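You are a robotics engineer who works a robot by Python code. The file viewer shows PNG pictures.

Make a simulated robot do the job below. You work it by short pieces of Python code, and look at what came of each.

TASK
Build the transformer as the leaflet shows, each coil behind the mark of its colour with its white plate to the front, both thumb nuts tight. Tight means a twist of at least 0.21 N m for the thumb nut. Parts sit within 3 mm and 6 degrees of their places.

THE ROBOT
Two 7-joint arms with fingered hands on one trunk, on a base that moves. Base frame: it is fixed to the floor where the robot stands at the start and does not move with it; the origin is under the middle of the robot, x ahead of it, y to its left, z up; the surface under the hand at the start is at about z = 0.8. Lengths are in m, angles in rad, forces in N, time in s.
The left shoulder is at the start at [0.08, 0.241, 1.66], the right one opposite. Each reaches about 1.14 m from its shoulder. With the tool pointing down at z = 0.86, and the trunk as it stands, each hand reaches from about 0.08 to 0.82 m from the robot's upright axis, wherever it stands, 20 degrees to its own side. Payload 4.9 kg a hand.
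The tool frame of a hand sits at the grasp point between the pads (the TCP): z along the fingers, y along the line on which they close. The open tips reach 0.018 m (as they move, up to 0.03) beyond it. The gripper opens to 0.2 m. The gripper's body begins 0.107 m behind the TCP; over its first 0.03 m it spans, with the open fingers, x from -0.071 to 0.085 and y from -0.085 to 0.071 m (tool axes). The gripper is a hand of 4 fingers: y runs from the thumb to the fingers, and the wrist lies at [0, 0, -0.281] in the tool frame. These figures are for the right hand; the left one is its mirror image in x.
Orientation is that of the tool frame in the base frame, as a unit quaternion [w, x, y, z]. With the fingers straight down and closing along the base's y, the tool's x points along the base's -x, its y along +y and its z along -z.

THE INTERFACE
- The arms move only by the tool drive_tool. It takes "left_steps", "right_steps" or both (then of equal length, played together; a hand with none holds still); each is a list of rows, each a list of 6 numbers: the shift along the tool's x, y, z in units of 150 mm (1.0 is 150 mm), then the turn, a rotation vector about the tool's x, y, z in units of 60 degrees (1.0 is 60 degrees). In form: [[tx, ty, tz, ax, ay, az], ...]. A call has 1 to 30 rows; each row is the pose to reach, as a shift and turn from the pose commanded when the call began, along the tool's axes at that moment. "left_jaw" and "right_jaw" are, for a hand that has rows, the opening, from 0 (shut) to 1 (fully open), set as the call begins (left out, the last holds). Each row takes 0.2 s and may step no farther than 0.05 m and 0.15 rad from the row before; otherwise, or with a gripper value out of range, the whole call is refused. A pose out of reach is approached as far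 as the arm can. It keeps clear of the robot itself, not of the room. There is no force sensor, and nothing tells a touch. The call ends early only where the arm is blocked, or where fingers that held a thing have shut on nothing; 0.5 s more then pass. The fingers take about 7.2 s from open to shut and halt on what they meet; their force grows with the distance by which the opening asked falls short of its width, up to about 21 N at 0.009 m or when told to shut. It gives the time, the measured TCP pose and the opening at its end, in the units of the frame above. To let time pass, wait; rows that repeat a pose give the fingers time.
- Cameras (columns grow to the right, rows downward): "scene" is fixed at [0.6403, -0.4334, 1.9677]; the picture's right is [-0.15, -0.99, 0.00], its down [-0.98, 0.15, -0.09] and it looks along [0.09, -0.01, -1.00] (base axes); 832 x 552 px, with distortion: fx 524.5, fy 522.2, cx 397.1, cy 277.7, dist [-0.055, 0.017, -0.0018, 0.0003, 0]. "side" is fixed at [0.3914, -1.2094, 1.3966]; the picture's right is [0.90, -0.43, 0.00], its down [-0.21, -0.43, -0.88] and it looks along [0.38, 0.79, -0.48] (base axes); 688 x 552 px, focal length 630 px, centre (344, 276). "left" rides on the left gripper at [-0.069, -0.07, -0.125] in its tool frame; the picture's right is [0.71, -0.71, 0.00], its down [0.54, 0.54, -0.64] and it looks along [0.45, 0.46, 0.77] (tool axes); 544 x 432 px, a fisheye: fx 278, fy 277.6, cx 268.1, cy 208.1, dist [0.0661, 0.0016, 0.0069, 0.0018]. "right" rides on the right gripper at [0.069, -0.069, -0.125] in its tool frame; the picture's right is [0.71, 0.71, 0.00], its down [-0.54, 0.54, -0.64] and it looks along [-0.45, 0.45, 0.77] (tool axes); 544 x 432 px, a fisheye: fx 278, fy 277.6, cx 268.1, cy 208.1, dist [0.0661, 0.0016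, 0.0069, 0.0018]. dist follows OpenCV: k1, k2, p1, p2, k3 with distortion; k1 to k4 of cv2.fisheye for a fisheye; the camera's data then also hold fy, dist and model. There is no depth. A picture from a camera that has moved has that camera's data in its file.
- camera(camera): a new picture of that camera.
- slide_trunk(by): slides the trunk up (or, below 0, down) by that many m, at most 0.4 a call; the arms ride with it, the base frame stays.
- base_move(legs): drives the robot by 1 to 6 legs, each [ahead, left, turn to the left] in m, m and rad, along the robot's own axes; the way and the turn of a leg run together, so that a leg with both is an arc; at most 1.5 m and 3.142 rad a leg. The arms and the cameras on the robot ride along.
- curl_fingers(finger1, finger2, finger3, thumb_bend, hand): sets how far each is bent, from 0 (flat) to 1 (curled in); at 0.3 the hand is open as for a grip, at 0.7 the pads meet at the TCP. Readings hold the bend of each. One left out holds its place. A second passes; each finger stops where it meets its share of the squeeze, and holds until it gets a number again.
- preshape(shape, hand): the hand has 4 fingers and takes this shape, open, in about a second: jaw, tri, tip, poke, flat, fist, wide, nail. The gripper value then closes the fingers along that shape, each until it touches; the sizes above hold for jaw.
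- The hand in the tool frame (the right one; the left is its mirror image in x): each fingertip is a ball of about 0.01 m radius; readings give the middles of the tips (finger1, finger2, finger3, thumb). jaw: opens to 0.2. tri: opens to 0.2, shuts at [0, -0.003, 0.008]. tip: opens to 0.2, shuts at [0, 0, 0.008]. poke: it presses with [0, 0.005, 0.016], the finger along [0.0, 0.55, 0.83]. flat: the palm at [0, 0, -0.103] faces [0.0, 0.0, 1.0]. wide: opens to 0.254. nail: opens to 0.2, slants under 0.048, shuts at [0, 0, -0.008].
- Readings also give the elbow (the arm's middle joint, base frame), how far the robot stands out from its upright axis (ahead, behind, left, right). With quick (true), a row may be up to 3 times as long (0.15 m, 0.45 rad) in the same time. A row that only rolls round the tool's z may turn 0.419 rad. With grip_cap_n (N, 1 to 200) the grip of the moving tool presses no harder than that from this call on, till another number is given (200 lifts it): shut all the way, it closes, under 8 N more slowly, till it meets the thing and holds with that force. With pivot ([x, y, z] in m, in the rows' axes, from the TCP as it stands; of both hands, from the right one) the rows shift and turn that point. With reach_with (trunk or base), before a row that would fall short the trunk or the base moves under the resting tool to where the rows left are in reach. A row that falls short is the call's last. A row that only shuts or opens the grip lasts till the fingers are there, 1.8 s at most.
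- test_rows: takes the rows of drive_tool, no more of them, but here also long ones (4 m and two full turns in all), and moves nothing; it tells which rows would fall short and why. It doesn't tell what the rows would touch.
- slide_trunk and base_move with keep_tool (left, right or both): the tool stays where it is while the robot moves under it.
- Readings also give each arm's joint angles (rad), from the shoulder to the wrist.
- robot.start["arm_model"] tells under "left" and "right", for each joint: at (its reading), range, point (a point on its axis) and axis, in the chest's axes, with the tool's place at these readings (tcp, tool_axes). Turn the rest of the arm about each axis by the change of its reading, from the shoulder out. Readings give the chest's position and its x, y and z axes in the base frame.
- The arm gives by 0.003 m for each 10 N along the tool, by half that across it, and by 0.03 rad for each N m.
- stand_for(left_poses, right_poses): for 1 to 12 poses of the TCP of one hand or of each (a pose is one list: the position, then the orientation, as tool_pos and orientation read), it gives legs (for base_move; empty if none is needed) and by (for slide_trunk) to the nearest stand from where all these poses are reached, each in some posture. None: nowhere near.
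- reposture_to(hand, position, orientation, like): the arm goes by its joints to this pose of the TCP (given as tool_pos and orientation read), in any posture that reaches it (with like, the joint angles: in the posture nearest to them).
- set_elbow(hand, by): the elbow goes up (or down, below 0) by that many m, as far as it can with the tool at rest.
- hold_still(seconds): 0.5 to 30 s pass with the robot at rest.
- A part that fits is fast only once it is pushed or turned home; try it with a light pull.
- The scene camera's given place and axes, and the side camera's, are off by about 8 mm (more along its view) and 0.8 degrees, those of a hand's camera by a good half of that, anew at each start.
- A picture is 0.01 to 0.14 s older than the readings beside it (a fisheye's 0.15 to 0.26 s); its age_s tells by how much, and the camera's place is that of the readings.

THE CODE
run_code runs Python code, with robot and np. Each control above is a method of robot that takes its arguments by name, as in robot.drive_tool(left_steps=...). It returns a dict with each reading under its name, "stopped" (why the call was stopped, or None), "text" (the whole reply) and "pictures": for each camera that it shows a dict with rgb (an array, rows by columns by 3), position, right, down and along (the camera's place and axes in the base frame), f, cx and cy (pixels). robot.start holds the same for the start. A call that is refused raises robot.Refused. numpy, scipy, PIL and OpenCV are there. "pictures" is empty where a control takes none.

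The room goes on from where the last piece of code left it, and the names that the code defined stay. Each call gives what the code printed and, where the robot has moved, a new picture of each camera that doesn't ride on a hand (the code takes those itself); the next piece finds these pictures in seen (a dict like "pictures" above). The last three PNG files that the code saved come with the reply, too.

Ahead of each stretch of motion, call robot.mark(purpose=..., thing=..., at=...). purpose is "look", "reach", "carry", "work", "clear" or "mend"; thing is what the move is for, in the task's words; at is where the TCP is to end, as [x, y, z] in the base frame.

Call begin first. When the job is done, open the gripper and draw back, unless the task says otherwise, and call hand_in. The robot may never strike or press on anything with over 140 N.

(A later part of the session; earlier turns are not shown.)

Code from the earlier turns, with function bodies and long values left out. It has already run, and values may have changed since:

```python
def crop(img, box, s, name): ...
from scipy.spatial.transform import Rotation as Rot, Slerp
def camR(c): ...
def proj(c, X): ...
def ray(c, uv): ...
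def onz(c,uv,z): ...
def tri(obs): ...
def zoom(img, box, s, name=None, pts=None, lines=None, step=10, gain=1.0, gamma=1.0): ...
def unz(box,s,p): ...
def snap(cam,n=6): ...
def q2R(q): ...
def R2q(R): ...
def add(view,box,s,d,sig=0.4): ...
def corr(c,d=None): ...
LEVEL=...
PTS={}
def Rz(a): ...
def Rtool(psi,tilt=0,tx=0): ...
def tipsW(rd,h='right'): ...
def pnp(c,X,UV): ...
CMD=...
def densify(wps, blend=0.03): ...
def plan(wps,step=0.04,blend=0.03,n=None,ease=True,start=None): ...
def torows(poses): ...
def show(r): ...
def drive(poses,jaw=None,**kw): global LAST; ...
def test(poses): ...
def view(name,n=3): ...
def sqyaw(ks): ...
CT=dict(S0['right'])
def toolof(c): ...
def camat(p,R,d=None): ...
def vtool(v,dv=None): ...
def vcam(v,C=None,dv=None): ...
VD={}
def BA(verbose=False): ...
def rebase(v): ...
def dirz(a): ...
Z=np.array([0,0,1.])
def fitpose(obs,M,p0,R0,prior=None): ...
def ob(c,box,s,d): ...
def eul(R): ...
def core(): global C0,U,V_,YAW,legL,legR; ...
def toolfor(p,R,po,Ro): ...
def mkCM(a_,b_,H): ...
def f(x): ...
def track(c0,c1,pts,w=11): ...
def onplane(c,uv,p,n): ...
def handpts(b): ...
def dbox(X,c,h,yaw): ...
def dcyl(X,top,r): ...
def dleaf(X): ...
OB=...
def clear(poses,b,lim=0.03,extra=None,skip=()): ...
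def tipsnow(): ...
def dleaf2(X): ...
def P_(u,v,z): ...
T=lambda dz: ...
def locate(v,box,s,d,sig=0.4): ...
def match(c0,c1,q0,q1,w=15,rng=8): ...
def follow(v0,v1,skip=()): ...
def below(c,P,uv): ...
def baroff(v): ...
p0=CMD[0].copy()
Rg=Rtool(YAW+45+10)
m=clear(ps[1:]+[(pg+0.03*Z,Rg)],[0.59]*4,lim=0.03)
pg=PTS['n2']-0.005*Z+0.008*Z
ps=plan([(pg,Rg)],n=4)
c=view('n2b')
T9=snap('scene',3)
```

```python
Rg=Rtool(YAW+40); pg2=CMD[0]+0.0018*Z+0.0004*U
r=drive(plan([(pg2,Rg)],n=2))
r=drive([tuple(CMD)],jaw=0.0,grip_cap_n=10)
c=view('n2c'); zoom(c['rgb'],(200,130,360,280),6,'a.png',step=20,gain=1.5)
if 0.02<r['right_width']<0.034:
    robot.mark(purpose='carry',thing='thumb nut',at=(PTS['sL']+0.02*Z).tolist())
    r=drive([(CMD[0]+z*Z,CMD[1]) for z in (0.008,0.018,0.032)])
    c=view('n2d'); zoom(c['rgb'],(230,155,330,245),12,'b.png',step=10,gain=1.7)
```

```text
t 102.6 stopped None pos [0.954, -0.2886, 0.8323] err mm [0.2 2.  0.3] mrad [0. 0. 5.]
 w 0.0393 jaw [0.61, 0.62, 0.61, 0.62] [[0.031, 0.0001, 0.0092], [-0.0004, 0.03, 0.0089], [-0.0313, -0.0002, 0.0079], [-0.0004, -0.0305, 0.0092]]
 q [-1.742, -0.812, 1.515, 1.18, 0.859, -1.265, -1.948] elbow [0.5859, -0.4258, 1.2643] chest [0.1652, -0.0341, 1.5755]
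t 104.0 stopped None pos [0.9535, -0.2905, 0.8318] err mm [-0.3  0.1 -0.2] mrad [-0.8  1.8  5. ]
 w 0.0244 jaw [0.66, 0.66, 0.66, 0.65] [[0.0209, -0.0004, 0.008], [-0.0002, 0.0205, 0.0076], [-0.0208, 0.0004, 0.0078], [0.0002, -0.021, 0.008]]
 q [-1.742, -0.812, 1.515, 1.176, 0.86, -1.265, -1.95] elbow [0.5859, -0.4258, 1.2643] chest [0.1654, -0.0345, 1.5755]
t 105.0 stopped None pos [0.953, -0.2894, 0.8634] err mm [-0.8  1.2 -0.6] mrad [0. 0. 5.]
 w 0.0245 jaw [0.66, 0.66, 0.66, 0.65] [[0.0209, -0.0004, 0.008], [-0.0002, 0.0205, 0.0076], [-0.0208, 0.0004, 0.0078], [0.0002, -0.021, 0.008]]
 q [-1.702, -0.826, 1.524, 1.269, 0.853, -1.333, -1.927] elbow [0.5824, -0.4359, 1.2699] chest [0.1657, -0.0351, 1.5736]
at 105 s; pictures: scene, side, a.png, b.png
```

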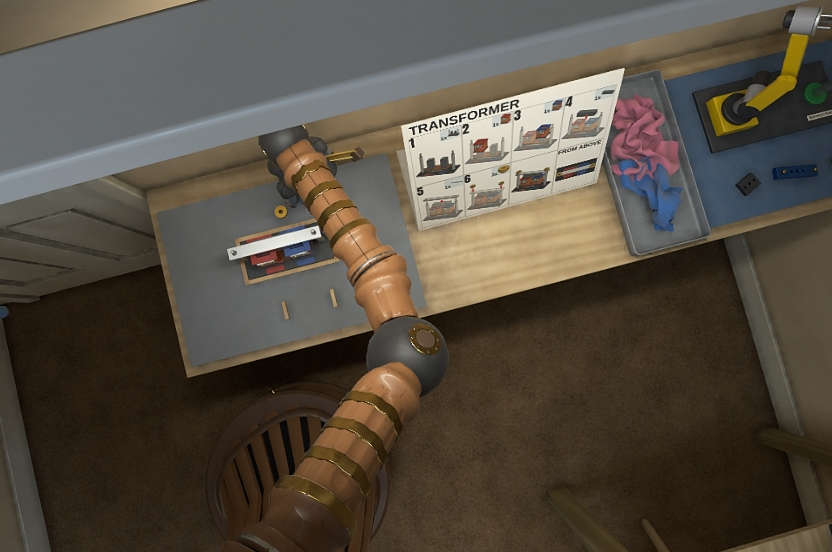

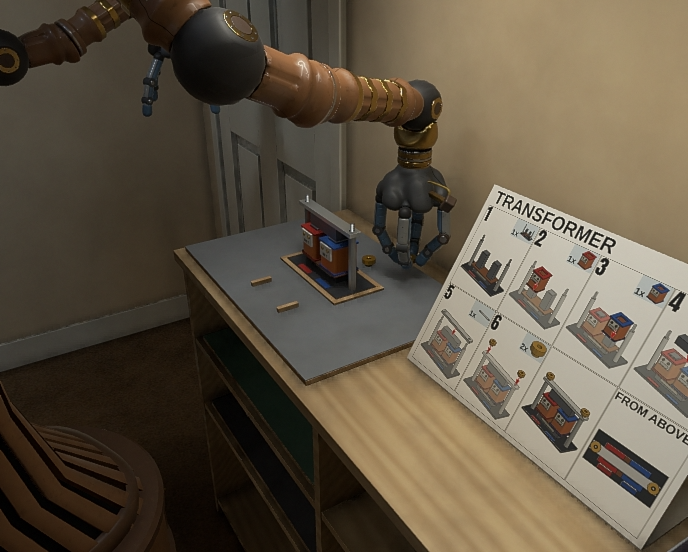

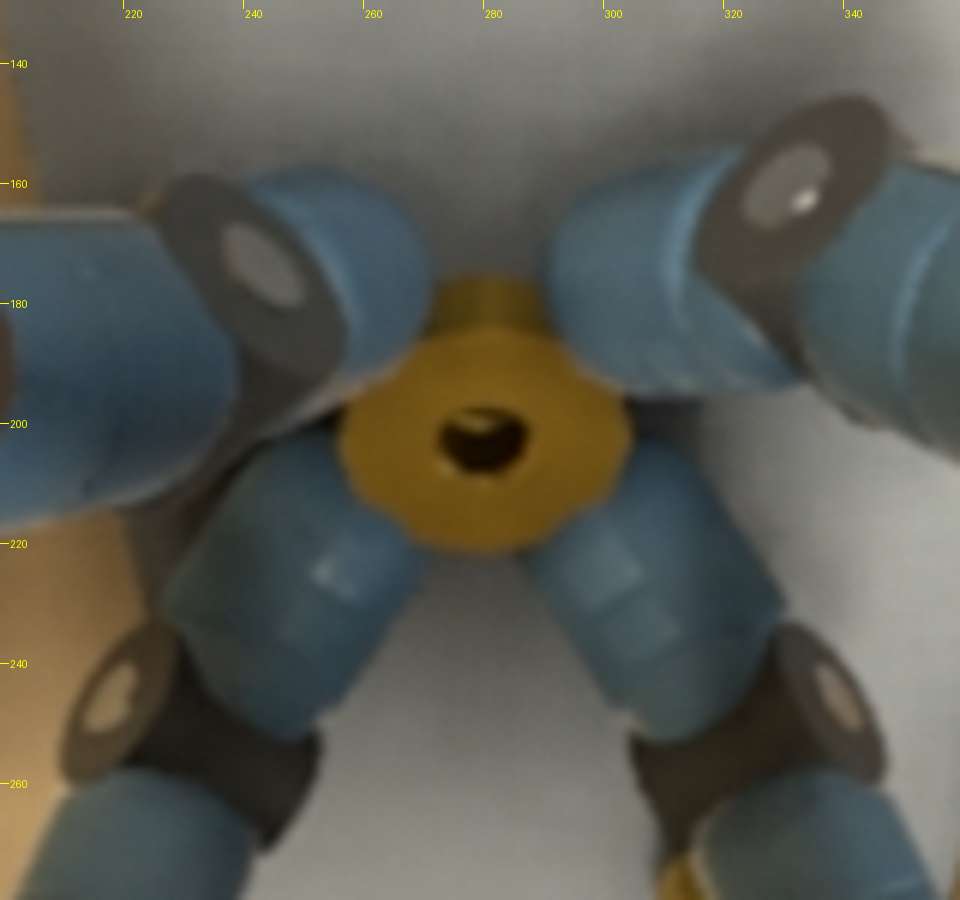

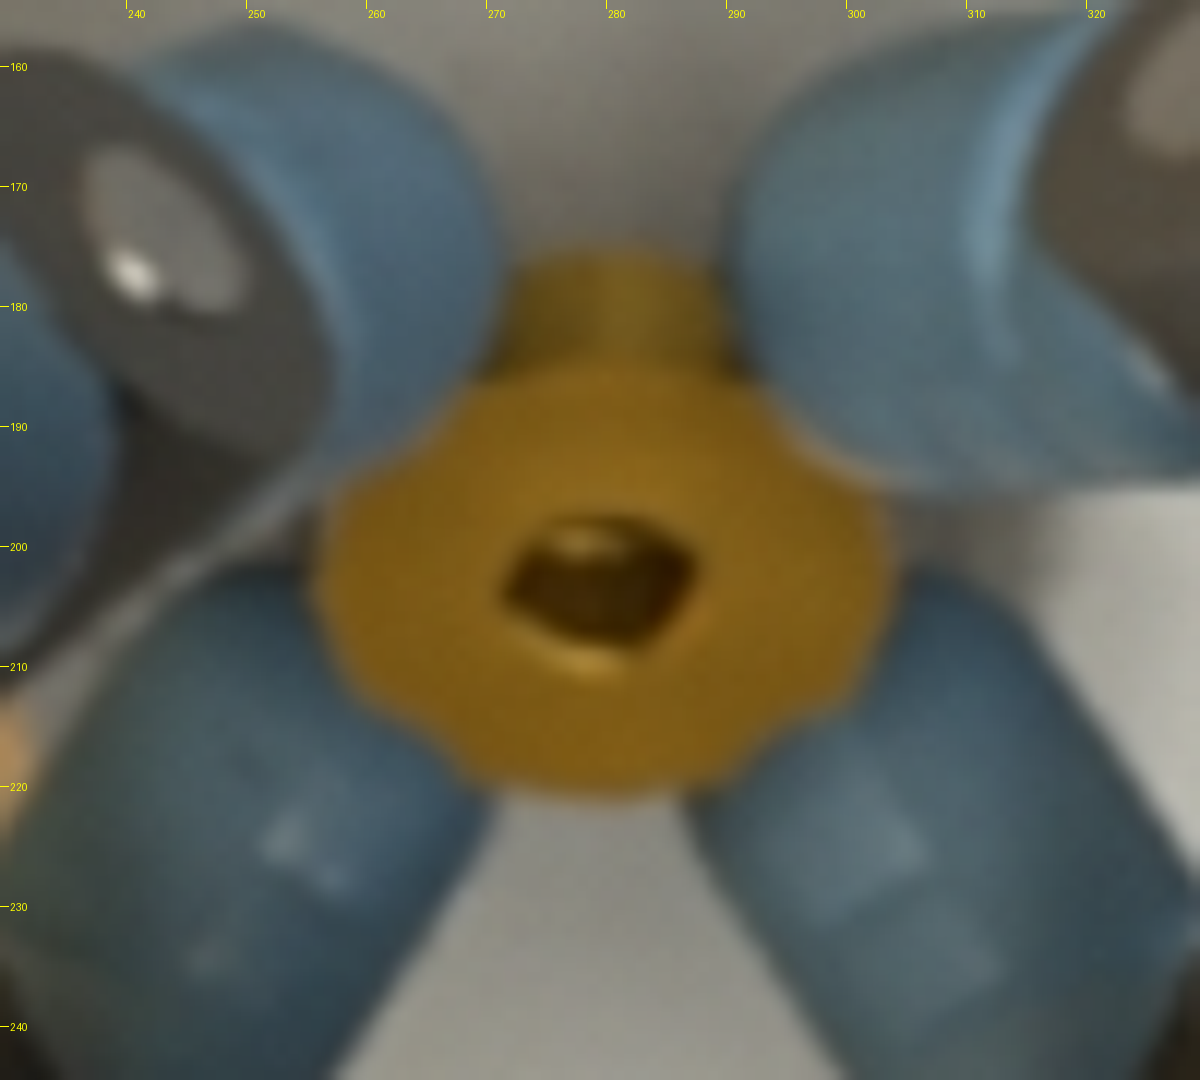

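```python
ct=corr(CT)
NR=0.0142
NM=dict(c=[0,0,0],l=[-NR*.7071,-NR*.7071,0],r=[NR*.7071,NR*.7071,0],n=[NR*.7071,-NR*.7071,0],f=[-NR*.7071,NR*.7071,0],nb=[NR*.7071,-NR*.7071,0.0098])
on=dict(c=(602,592),l=(307,590),r=(902,590),n=(605,361),f=(602,806),nb=(607,241))
pn,Rn_=fitpose(ob(ct,(230,155),12,on),NM,np.array([0,0,0.0046]),np.eye(3),prior=np.array([1,1,.001,.05,.05,1])); print(pn,eul(Rn_))
NH=0.017
load=np.array([[0.008*np.cos(a),0.008*np.sin(a),0.0046+NH] for a in np.arange(0,6.28,.5)]+[[0,0,0.0046+NH]])
tgt=PTS['sL']+(0.0046+NH+0.008)*Z
Rs=Rtool(YAW+60)
ps=plan([(P_(0.115,-0.085,0.94),CMD[1]),(P_(0.05,0.06,0.976),Rtool(YAW+55)),(tgt+0.004*Z+0.008*U,Rs),(tgt,Rs)],step=0.03,blend=0.04)
print(len(ps)); m=clear(ps,[0.66]*4,extra=load,skip=('n2',)); test(ps)
if m>0.006:
    r=drive(ps)
    c=view('L1'); zoom(c['rgb'],(130,0,430,300),4,'a.png',step=20,gain=1.1,gamma=0.85)
    S9=snap('side',3); zoom(S9['rgb'],(275,160,345,230),14,'b.png',gain=2.0)
```

```text
res [[0.2, 0.2], [0.2, 0.3], [-0.3, 0.4], [0.1, -0.2], [0.0, -0.1], [-0.2, -0.5]] sd [ 0.4  0.4  0.7 16.4 16.4  9.5]
[-0.00061869  0.00080705  0.00477767] [-1.11  2.19  0.17]
11
{'shelf': (17.5, 'wrist', 8), 'postL': (8.0, 'load', 10), 'bar': (21.7, 'load', 10)}
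every row is in reach
right fingertips at the last pose, as now bent (base frame): [[0.807, -0.145, 0.969], [0.796, -0.117, 0.969], [0.824, -0.106, 0.969], [0.835, -0.134, 0.969]]
t 107.7 stopped None pos [0.8167, -0.1239, 0.9751] err mm [ 0.8  2.5 -2.9] mrad [ 1.1 -1.7  1.7]
 w 0.0241 jaw [0.66, 0.66, 0.66, 0.65] [[0.0209, -0.0004, 0.008], [-0.0002, 0.0205, 0.0076], [-0.0195, 0.0005, 0.0073], [0.0002, -0.021, 0.008]]
 q [-1.618, -0.836, 1.321, 1.911, 0.799, -1.621, -1.747] elbow [0.5581, -0.4544, 1.2669] chest [0.1652, -0.0346, 1.5739]
at 108 s; pictures: scene, side, a.png, b.png
```

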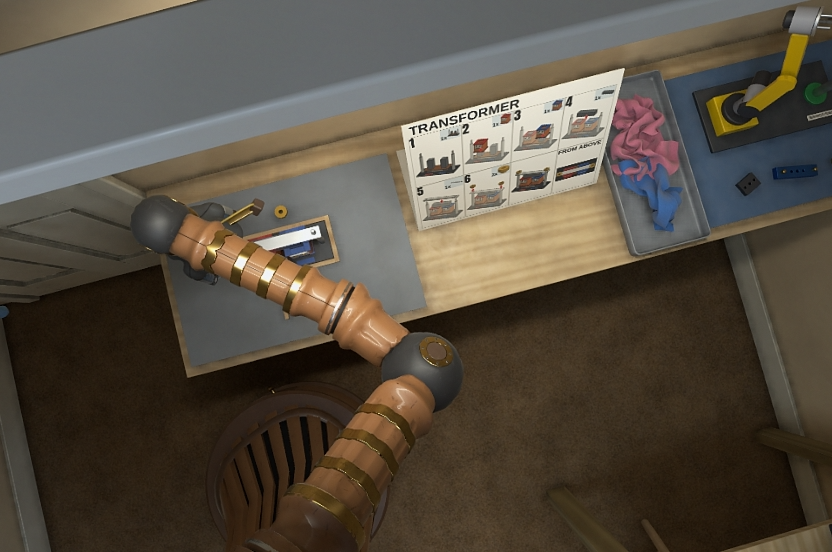

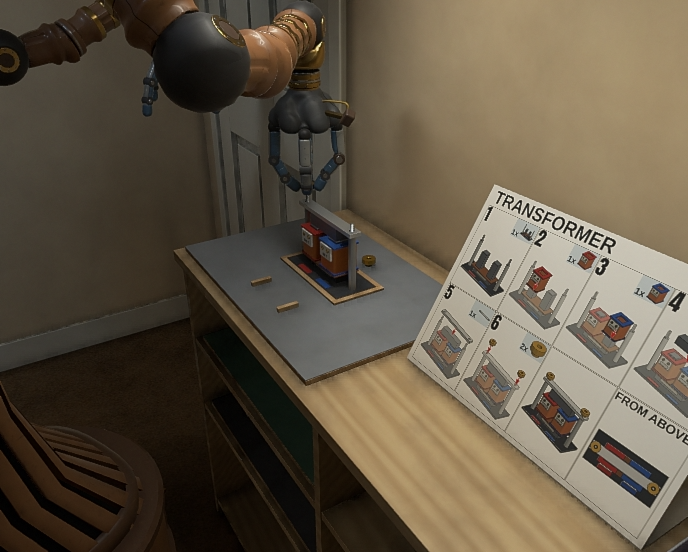

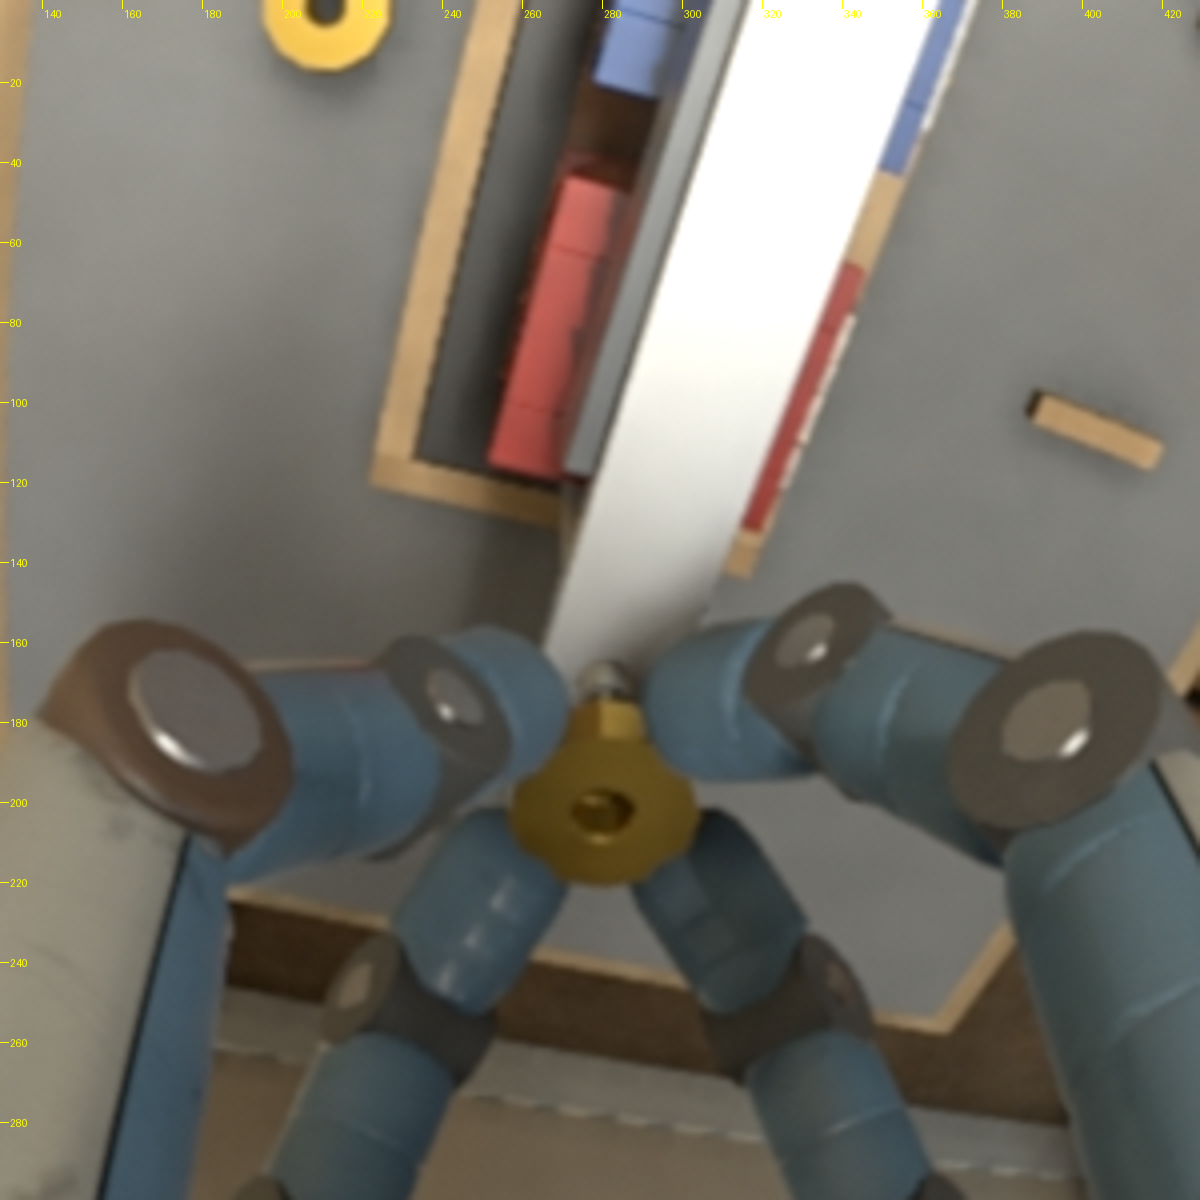

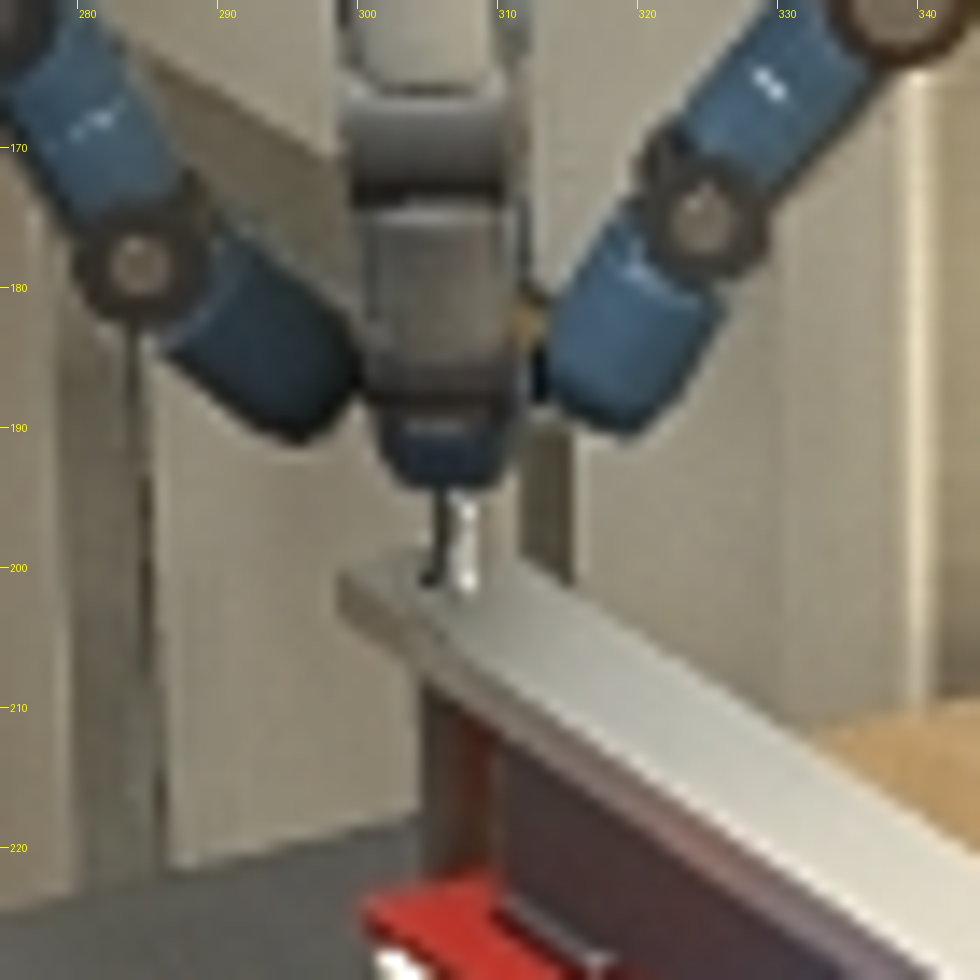

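```python
add('scene',(215,205),10,dict(qFL=(372,605),qFR=(627,539),qBR=(568,288),qBL=(315,353),wFL=(703,520),wFR=(955,452),wBR=(897,203),wBL=(643,268)))
add('b5',(100,0),4,dict(qFL=(895,256),qBL=(1048,438),qBR=(880,620),qFR=(716,457)))
add('c9',(130,0),4,dict(qBR=(459,727),qBL=(466,946),qFR=(760,734),wBR=(439,323),wFR=(818,335)))
add('y5',(130,0),4,dict(wBR=(408,325),wFR=(822,343)))
add('c5',(130,0),4,dict(wBR=(456,288),wBL=(464,579)))
add('L1',(130,0),4,dict(qBL=(485,464),qBR=(564,177),qFR=(866,268),qFL=(761,533),wBL=(591,82),wFL=(903,175),foBL=(368,486),fiBL=(412,459),foFL=(749,578),matFL=(936,1018),tabFL=(950,1035),n1=(325,7)))
LEVEL.append(['qFL','qFR','qBR','qBL','wFL','wFR','wBR','wBL'])
BA(); core(); B=np.c_[U,V_,Z]
ct=corr(CT)
pn,Rn_=fitpose(ob(ct,(230,155),12,on),NM,np.array([0,0,0.0046]),np.eye(3),prior=np.array([1,1,.0005,.01,.01,1])); print(pn,eul(Rn_))
def nutoff(v,s):
    pt,Rt=vtool(v); o_=(pt+Rt@(pn+[0,0,NH])-PTS[s])@B*1000; print('nut bottom - stud top',o_.round(2),'axis',(-Rt[:,2]@B*1000).round(1)[:2]); return o_
nutoff('L1','sL')
cc=vcam('L1'); circ=lambda P,r_:[proj(cc,P+r_*dirz(a))[0] for a in range(0,361,15)]
zoom(c['rgb'],(250,145,310,225),14,'a.png',gain=1.3,lines=[circ(PTS['sL']-0.0137*Z,0.0033)])
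pt,Rt=vtool('L1'); print(proj(vcam('side'),[pt+Rt@pn,PTS['sL']]))
```

```text
scene [ 1.4  1.5 -1.5 13.   5.1  8.2] +- [2.8 2.9 1.7 2.5 2.5 1.5]
side [-1.2 -1.7  6.2 -3.6  7.2  2. ] +- [1.7 1.5 1.8 1.3 1.5 1.2]
right [-6.1 -5.1  2.5 -2.5  3.6  1.8] +- [0.3 0.3 0.4 0.9 1.2 1.2]
scene rms 0.22 [] 
r0 rms 0.32 [('sR', [0.2, 1.0])] [-0.8 -0.6  0.4 -0.4  0.9  1. ]
side rms 0.35 [('riS', [-1.3, 0.2]), ('riN', [1.2, 0.5])] 
l0 rms 0.3 [] 
r2 rms 0.21 [] [-0.1 -0.8 -1.5  0.4  0.5  0.7]
r9 rms 0.29 [] [-0.4  0.2  1.1 -1.9 -1.  -0.1]
r13 rms 0.31 [] [ 0.2 -0.4 -0.9 -0.8 -1.3  2.1]
r11 rms 0.41 [] [ 0.5 -0.4  0.6 -2.1 -0.6 -0.6]
b1 rms 0.23 [] [-0.  -0.2 -0.1 -0.2  0.1 -1. ]
b2 rms 0.26 [] [ 0.6  0.6 -0.1  0.5 -0.5 -0.2]
b5 rms 0.44 [('qFR', [-1.4, 0.5])] [-0.4  2.2 -0.   2.1  0.3  2.2]
y1 rms 0.29 [] [-1.3  0.3 -0.  -0.3 -0.2  1.8]
y2 rms 0.24 [] [0.1 0.5 2.  1.1 0.2 0.4]
y5 rms 0.33 [] [ 1.  -0.4 -0.   0.8  2.7  0.4]
c1 rms 0.17 [] [-0.4 -0.4  0.5 -1.1  0.2 -0.7]
c5 rms 0.21 [] [ 0.4  0.6 -0.3 -1.5  0.1 -0.3]
c9 rms 0.35 [] [-0.2  0.6 -0.5 -0.4 -1.6 -1.3]
n2a rms 0.3 [] [-0.5 -0.3  0.6  0.7  0.3 -0.7]
L1 rms 0.27 [] [ 0.6 -0.3 -1.  -0.8 -3.2 -1.6]
tips [[-0.2, -0.5], [-0.7, -1.5], [1.6, -0.1], [-0.3, -0.4], [-0.9, 0.0], [1.0, 2.9], [0.3, -0.2], [-0.8, -0.1], [-0.0, 3.1], [-1.1, 3.0]]
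legs [ 0.821  -0.1729  0.9021] [ 0.829  -0.2426  0.9021] studs [ 0.8159 -0.1262  0.9484] [ 0.8342 -0.2888  0.9486] yaw 6.52
res [[0.2, 0.2], [0.3, 0.4], [-0.4, 0.3], [0.3, -0.5], [-0.1, 0.2], [-0.3, -0.4]] sd [0.2 0.3 0.4 8.6 8.7 7.8]
[-0.00057547  0.00081342  0.00480525] [-0.73  0.63  0.08]
nut bottom - stud top [1.01 0.72 5.23] axis [-4.4  4.4]
[[307.0842388  183.32427553]
 [307.19486746 194.36414108]]
at 108 s; pictures: a.png
```

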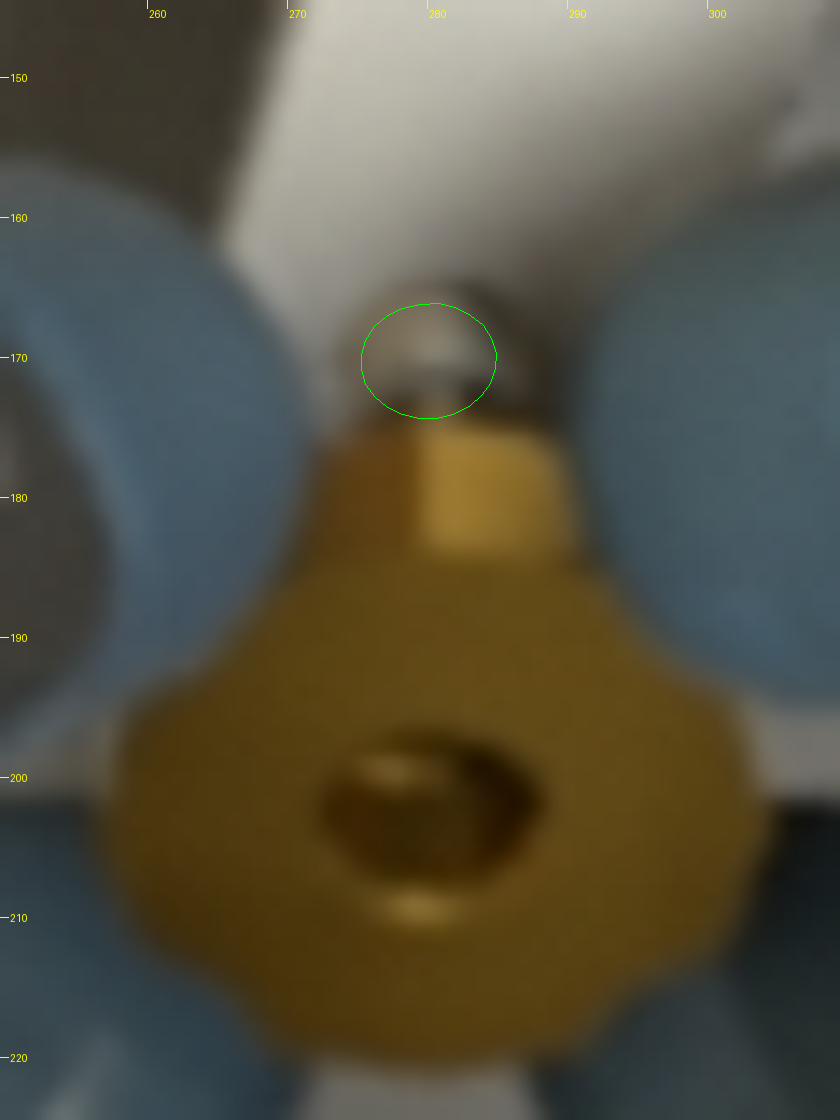

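```python
rebase('L1')
p0,R0=CMD[0].copy(),CMD[1].copy(); dd=-0.0009*U-0.0006*V_
r=drive([(p0+dd-0.002*Z,R0),(p0+dd-0.004*Z,R0)])
c=view('L2'); follow('L1','L2',skip=('n1',)); of=nutoff('L2','sL')
if np.hypot(*of[:2])<0.9:
    r=drive([(p0+dd-0.006*Z,R0),(p0+dd-0.008*Z,R0)])
    c=view('L3'); follow('L1','L3',skip=('n1',)); of=nutoff('L3','sL')
zoom(c['rgb'],(230,145,330,245),10,'a.png',gain=1.3,pts=[unz((230,155),12,q) for q in on.values()])
```

```text
rebase [ 1.3  0.2 -2.5] [-3.8 -4.8  0.1]
t 108.4 stopped None pos [0.8146, -0.1258, 0.9724] err mm [-1.8  1.1  0.9] mrad [3.8 4.9 1.7]
 w 0.0241 jaw [0.66, 0.66, 0.66, 0.65] [[0.0209, -0.0004, 0.008], [-0.0002, 0.0205, 0.0076], [-0.0195, 0.0005, 0.0073], [0.0002, -0.021, 0.008]]
 q [-1.614, -0.834, 1.316, 1.908, 0.798, -1.616, -1.749] elbow [0.5581, -0.4525, 1.2647] chest [0.1653, -0.0346, 1.5738]
L2 dv [ 0.3 -0.1 -0.5  1.5  1.8 -1.5] res [[0.1, 0.3], [0.2, -0.1], [-0.4, -0.0], [-0.1, -0.2], [-0.1, 0.0], [0.2, 0.0], [0.1, -0.4], [-0.1, 0.2], [-0.1, -0.1], [0.2, 0.3], [-0.1, -0.0]]
nut bottom - stud top [-1.4  -0.41  2.03] axis [2.3 0.6]
at 108 s; pictures: scene, side, a.png
```

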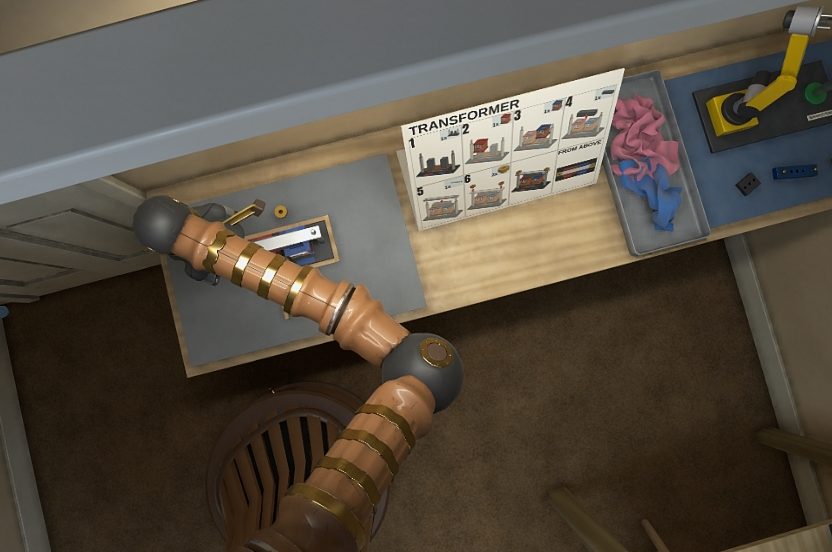

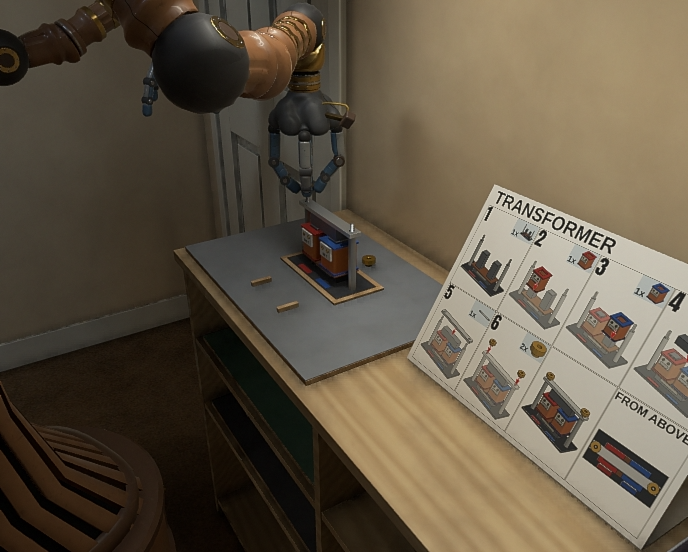

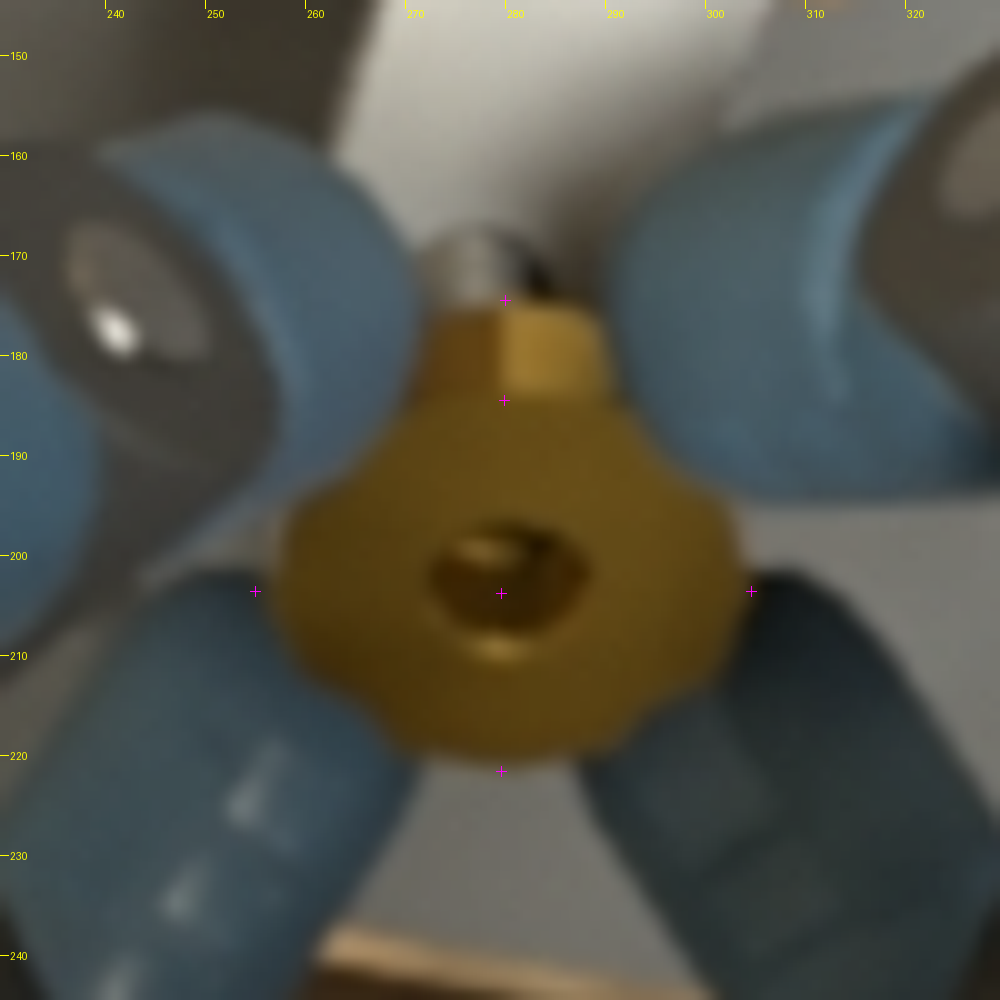

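```python
r=drive([(CMD[0]+0.0010*U+0.0003*V_-0.001*Z,R0)])
c=view('L3'); follow('L1','L3',skip=('n1',)); of=nutoff('L3','sL')
if np.hypot(*of[:2])<1.0:
    r=drive([(CMD[0]-0.002*Z,R0),(CMD[0]-0.004*Z,R0)])
    c=view('L4'); follow('L1','L4',skip=('n1',)); of=nutoff('L4','sL')
zoom(c['rgb'],(230,145,330,245),10,'a.png',gain=1.3,pts=[unz((230,155),12,q) for q in on.values()])
```

```text
t 108.9 stopped None pos [0.8159, -0.1271, 0.9717] err mm [-1.4 -0.6  1.2] mrad [3.8 4.9 1.7]
 w 0.0241 jaw [0.66, 0.66, 0.66, 0.65] [[0.0209, -0.0004, 0.008], [-0.0002, 0.0205, 0.0076], [-0.0195, 0.0005, 0.0073], [0.0002, -0.021, 0.008]]
 q [-1.614, -0.833, 1.316, 1.902, 0.798, -1.614, -1.751] elbow [0.5581, -0.4525, 1.2647] chest [0.1653, -0.0346, 1.5738]
L3 dv [-0.2 -0.7 -0.8  1.4  0.8 -0.2] res [[0.2, 0.4], [0.2, -0.3], [-0.6, 0.0], [-0.1, -0.1], [0.1, 0.0], [0.2, 0.1], [0.1, -0.3], [-0.2, 0.3], [-0.1, -0.4], [0.2, 0.3], [-0.1, 0.0]]
nut bottom - stud top [-0.91 -0.02  0.78] axis [2.8 0.1]
t 109.7 stopped None pos [0.8158, -0.1255, 0.9672] err mm [-1.5  1.   0.7] mrad [3.8 4.9 1.7]
 w 0.0241 jaw [0.66, 0.66, 0.66, 0.65] [[0.0209, -0.0004, 0.008], [-0.0002, 0.0205, 0.0076], [-0.0195, 0.0005, 0.0073], [0.0002, -0.021, 0.008]]
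 q [-1.616, -0.829, 1.311, 1.895, 0.792, -1.607, -1.752] elbow [0.5571, -0.4524, 1.2651] chest [0.1647, -0.0338, 1.5752]
L4 dv [-0.8 -0.4 -0.8  4.   2.  -0.2] res [[0.2, 0.6], [0.5, -0.2], [-0.5, -0.1], [-0.3, -0.1], [0.2, 0.1], [0.1, -0.2], [0.1, -0.2], [-0.1, -0.0], [-0.4, 0.1], [0.3, 0.3], [0.0, -0.0]]
nut bottom - stud top [-0.6   0.52 -3.83] axis [3.4 0.1]
at 110 s; pictures: scene, side, a.png
```

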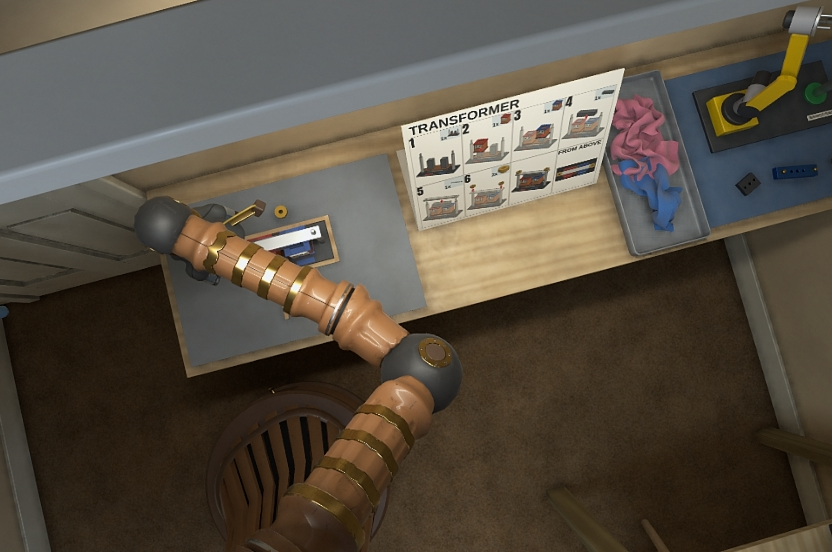

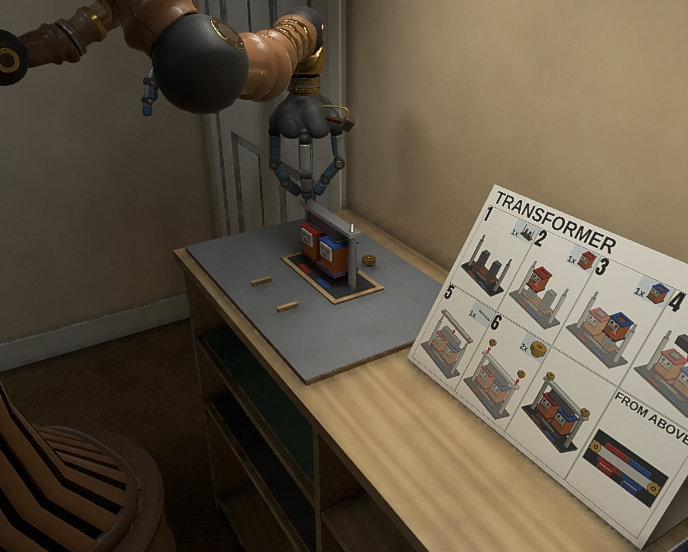

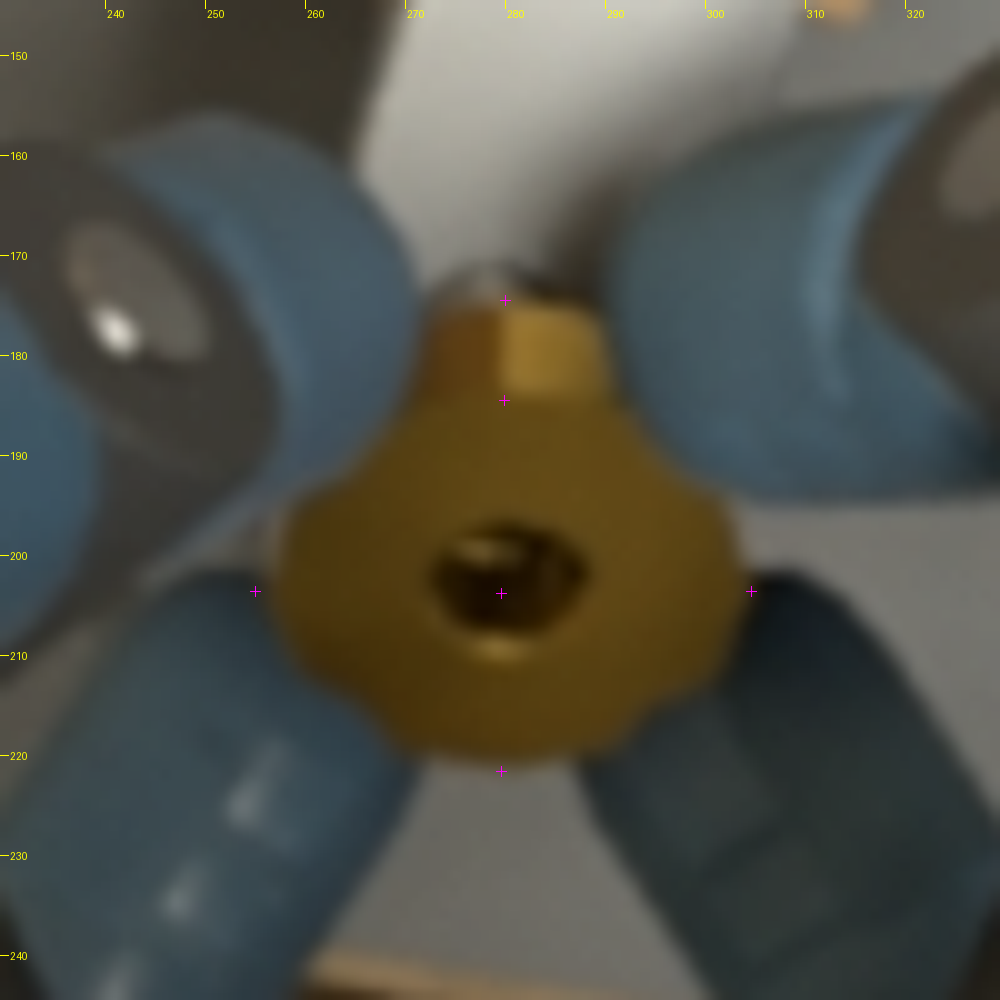

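```python
sd=snap('side',8); sc=snap('scene',4); v=view('L4b',4)
zoom(sd['rgb'],(270,150,350,230),10,'a.png')
zoom(v['rgb'],(0,0,544,432),2,'b.png',step=50)
zoom(sd['rgb'],(0,0,688,552),1,'c.png',step=50)
print(OB.keys())
```

```text
dict_keys(['mat', 'wall', 'leaflet', 'shelf', 'postL', 'postR', 'red', 'legR', 'frame', 'blue', 'yoke', 'bar', 'n1', 'n2'])
at 110 s; pictures: a.png, b.png, c.png
```

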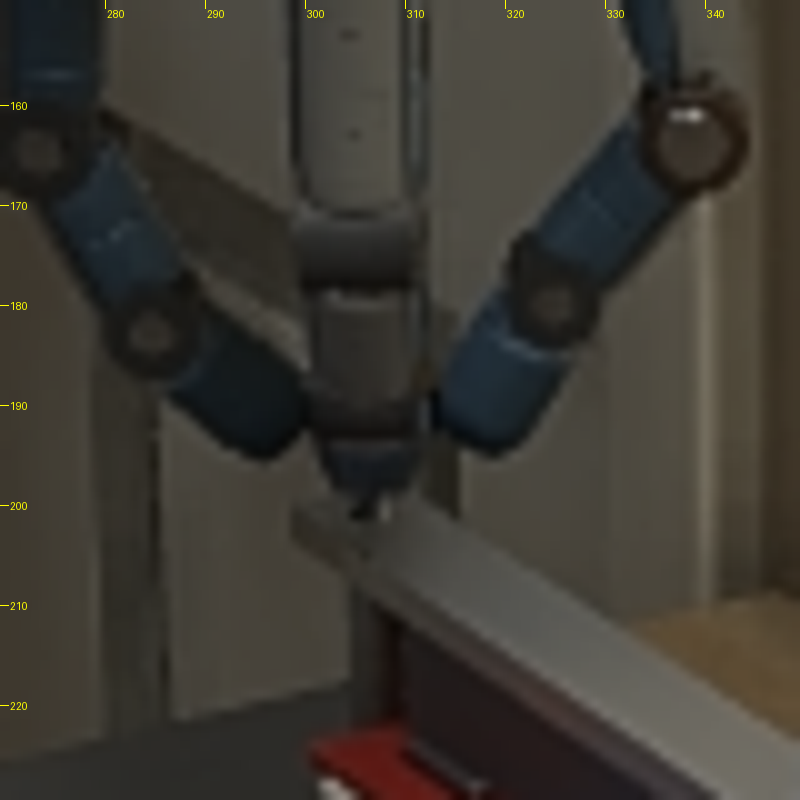

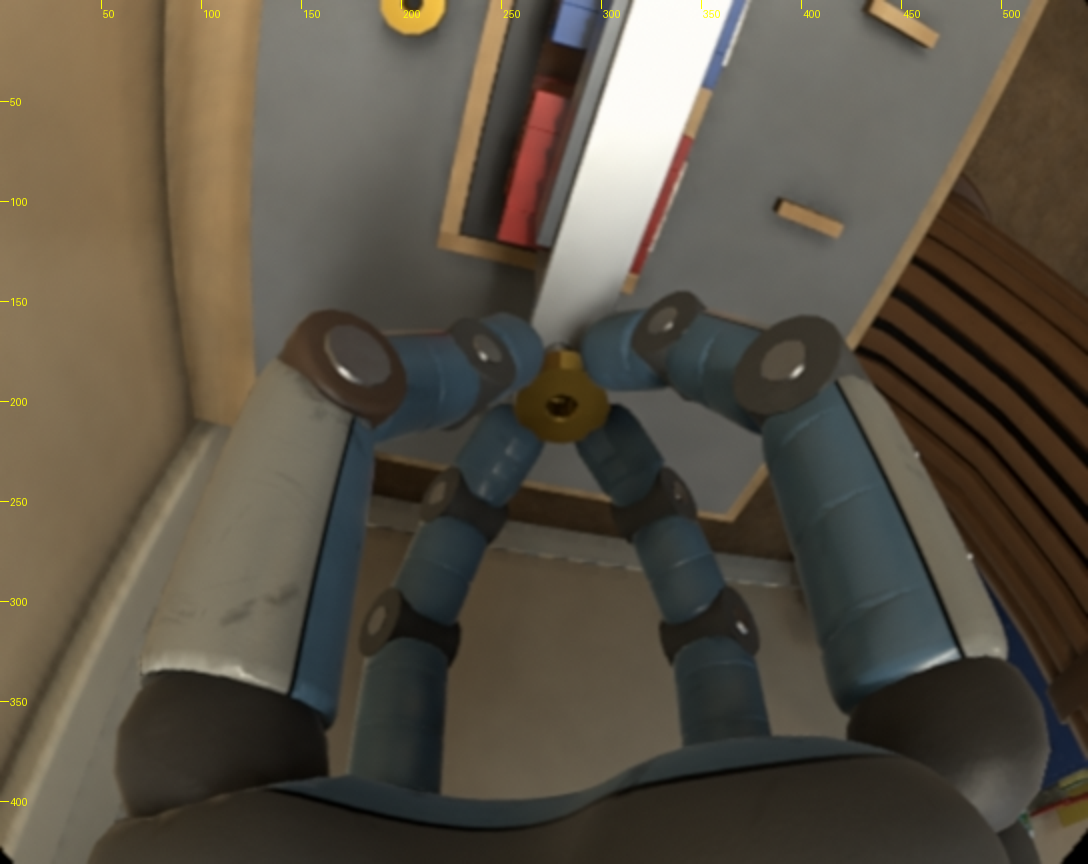

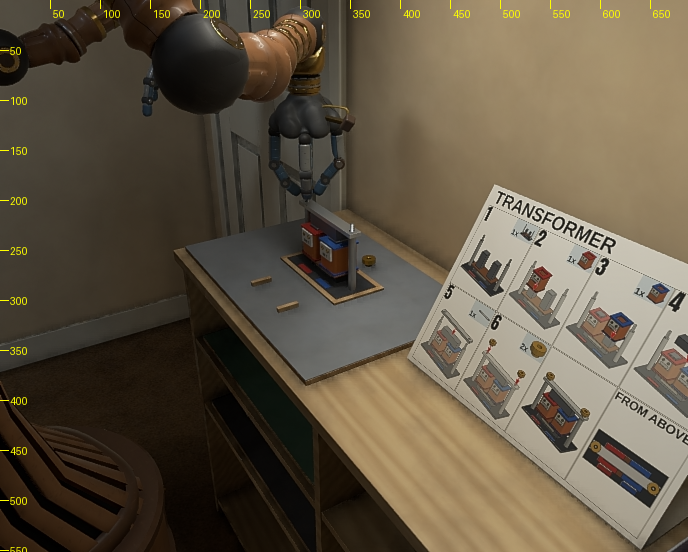

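```python
zoom(sd['rgb'],(450,325,680,525),5,'a.png',gain=1.4)
zoom(v['rgb'],(230,155,330,245),10,'b.png',gain=1.8)
print(on)
print(VD['L4'], vtool('L4'))
p0,R0=CMD
def rollposes(ang,dz=0.0,n=None,dxy=(0,0),stepmax=0.40):
    p0,R0=CMD
    n=n or int(np.ceil(abs(ang)/stepmax))
    return [(p0+np.r_[dxy,dz]*(i/n),R0@Rot.from_rotvec([0,0,ang*i/n]).as_matrix()) for i in range(1,n+1)]
ps=rollposes(5.2,-0.002)
clear(ps,[.66]*4,lim=0.08,skip=('n2',))
rows=[[0,0,0.002/0.15*i/13,0,0,5.2*i/13/np.radians(60)] for i in range(1,14)]
print(robot.test_rows(right_steps=rows)['text'])
rows=[[0,0,0,0,0,5.2*i/13/np.radians(60)] for i in range(1,14)]
print(robot.test_rows(right_steps=rows)['text'])
```

```text
{'c': (602, 592), 'l': (307, 590), 'r': (902, 590), 'n': (605, 361), 'f': (602, 806), 'nb': (607, 241)}
[-0.00076745 -0.00039105 -0.0008127   0.00399679  0.00199366 -0.00023216] (array([ 0.81578733, -0.126628  ,  0.96642507]), array([[-0.39846993, -0.91717514, -0.00338836],
       [-0.91717956,  0.39847381, -0.00052988],
       [ 0.00183616,  0.00289659, -0.99999412]]))
{'shelf': (46.3, 'wrist', 0), 'postL': (6.6, 'f3', 10.5), 'red': (45.8, 'f2', 9.75), 'yoke': (23.0, 'f2', 9.5), 'bar': (11.3, 'f3', 11.5)}
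every row is in reach
right fingertips at the last pose, as now bent (base frame): [[0.829, -0.142, 0.958], [0.799, -0.139, 0.958], [0.803, -0.11, 0.959], [0.832, -0.113, 0.958]]
every row is in reach
right fingertips at the last pose, as now bent (base frame): [[0.829, -0.142, 0.96], [0.799, -0.139, 0.96], [0.803, -0.11, 0.961], [0.832, -0.113, 0.96]]
at 110 s; pictures: scene, side, a.png, b.png
```

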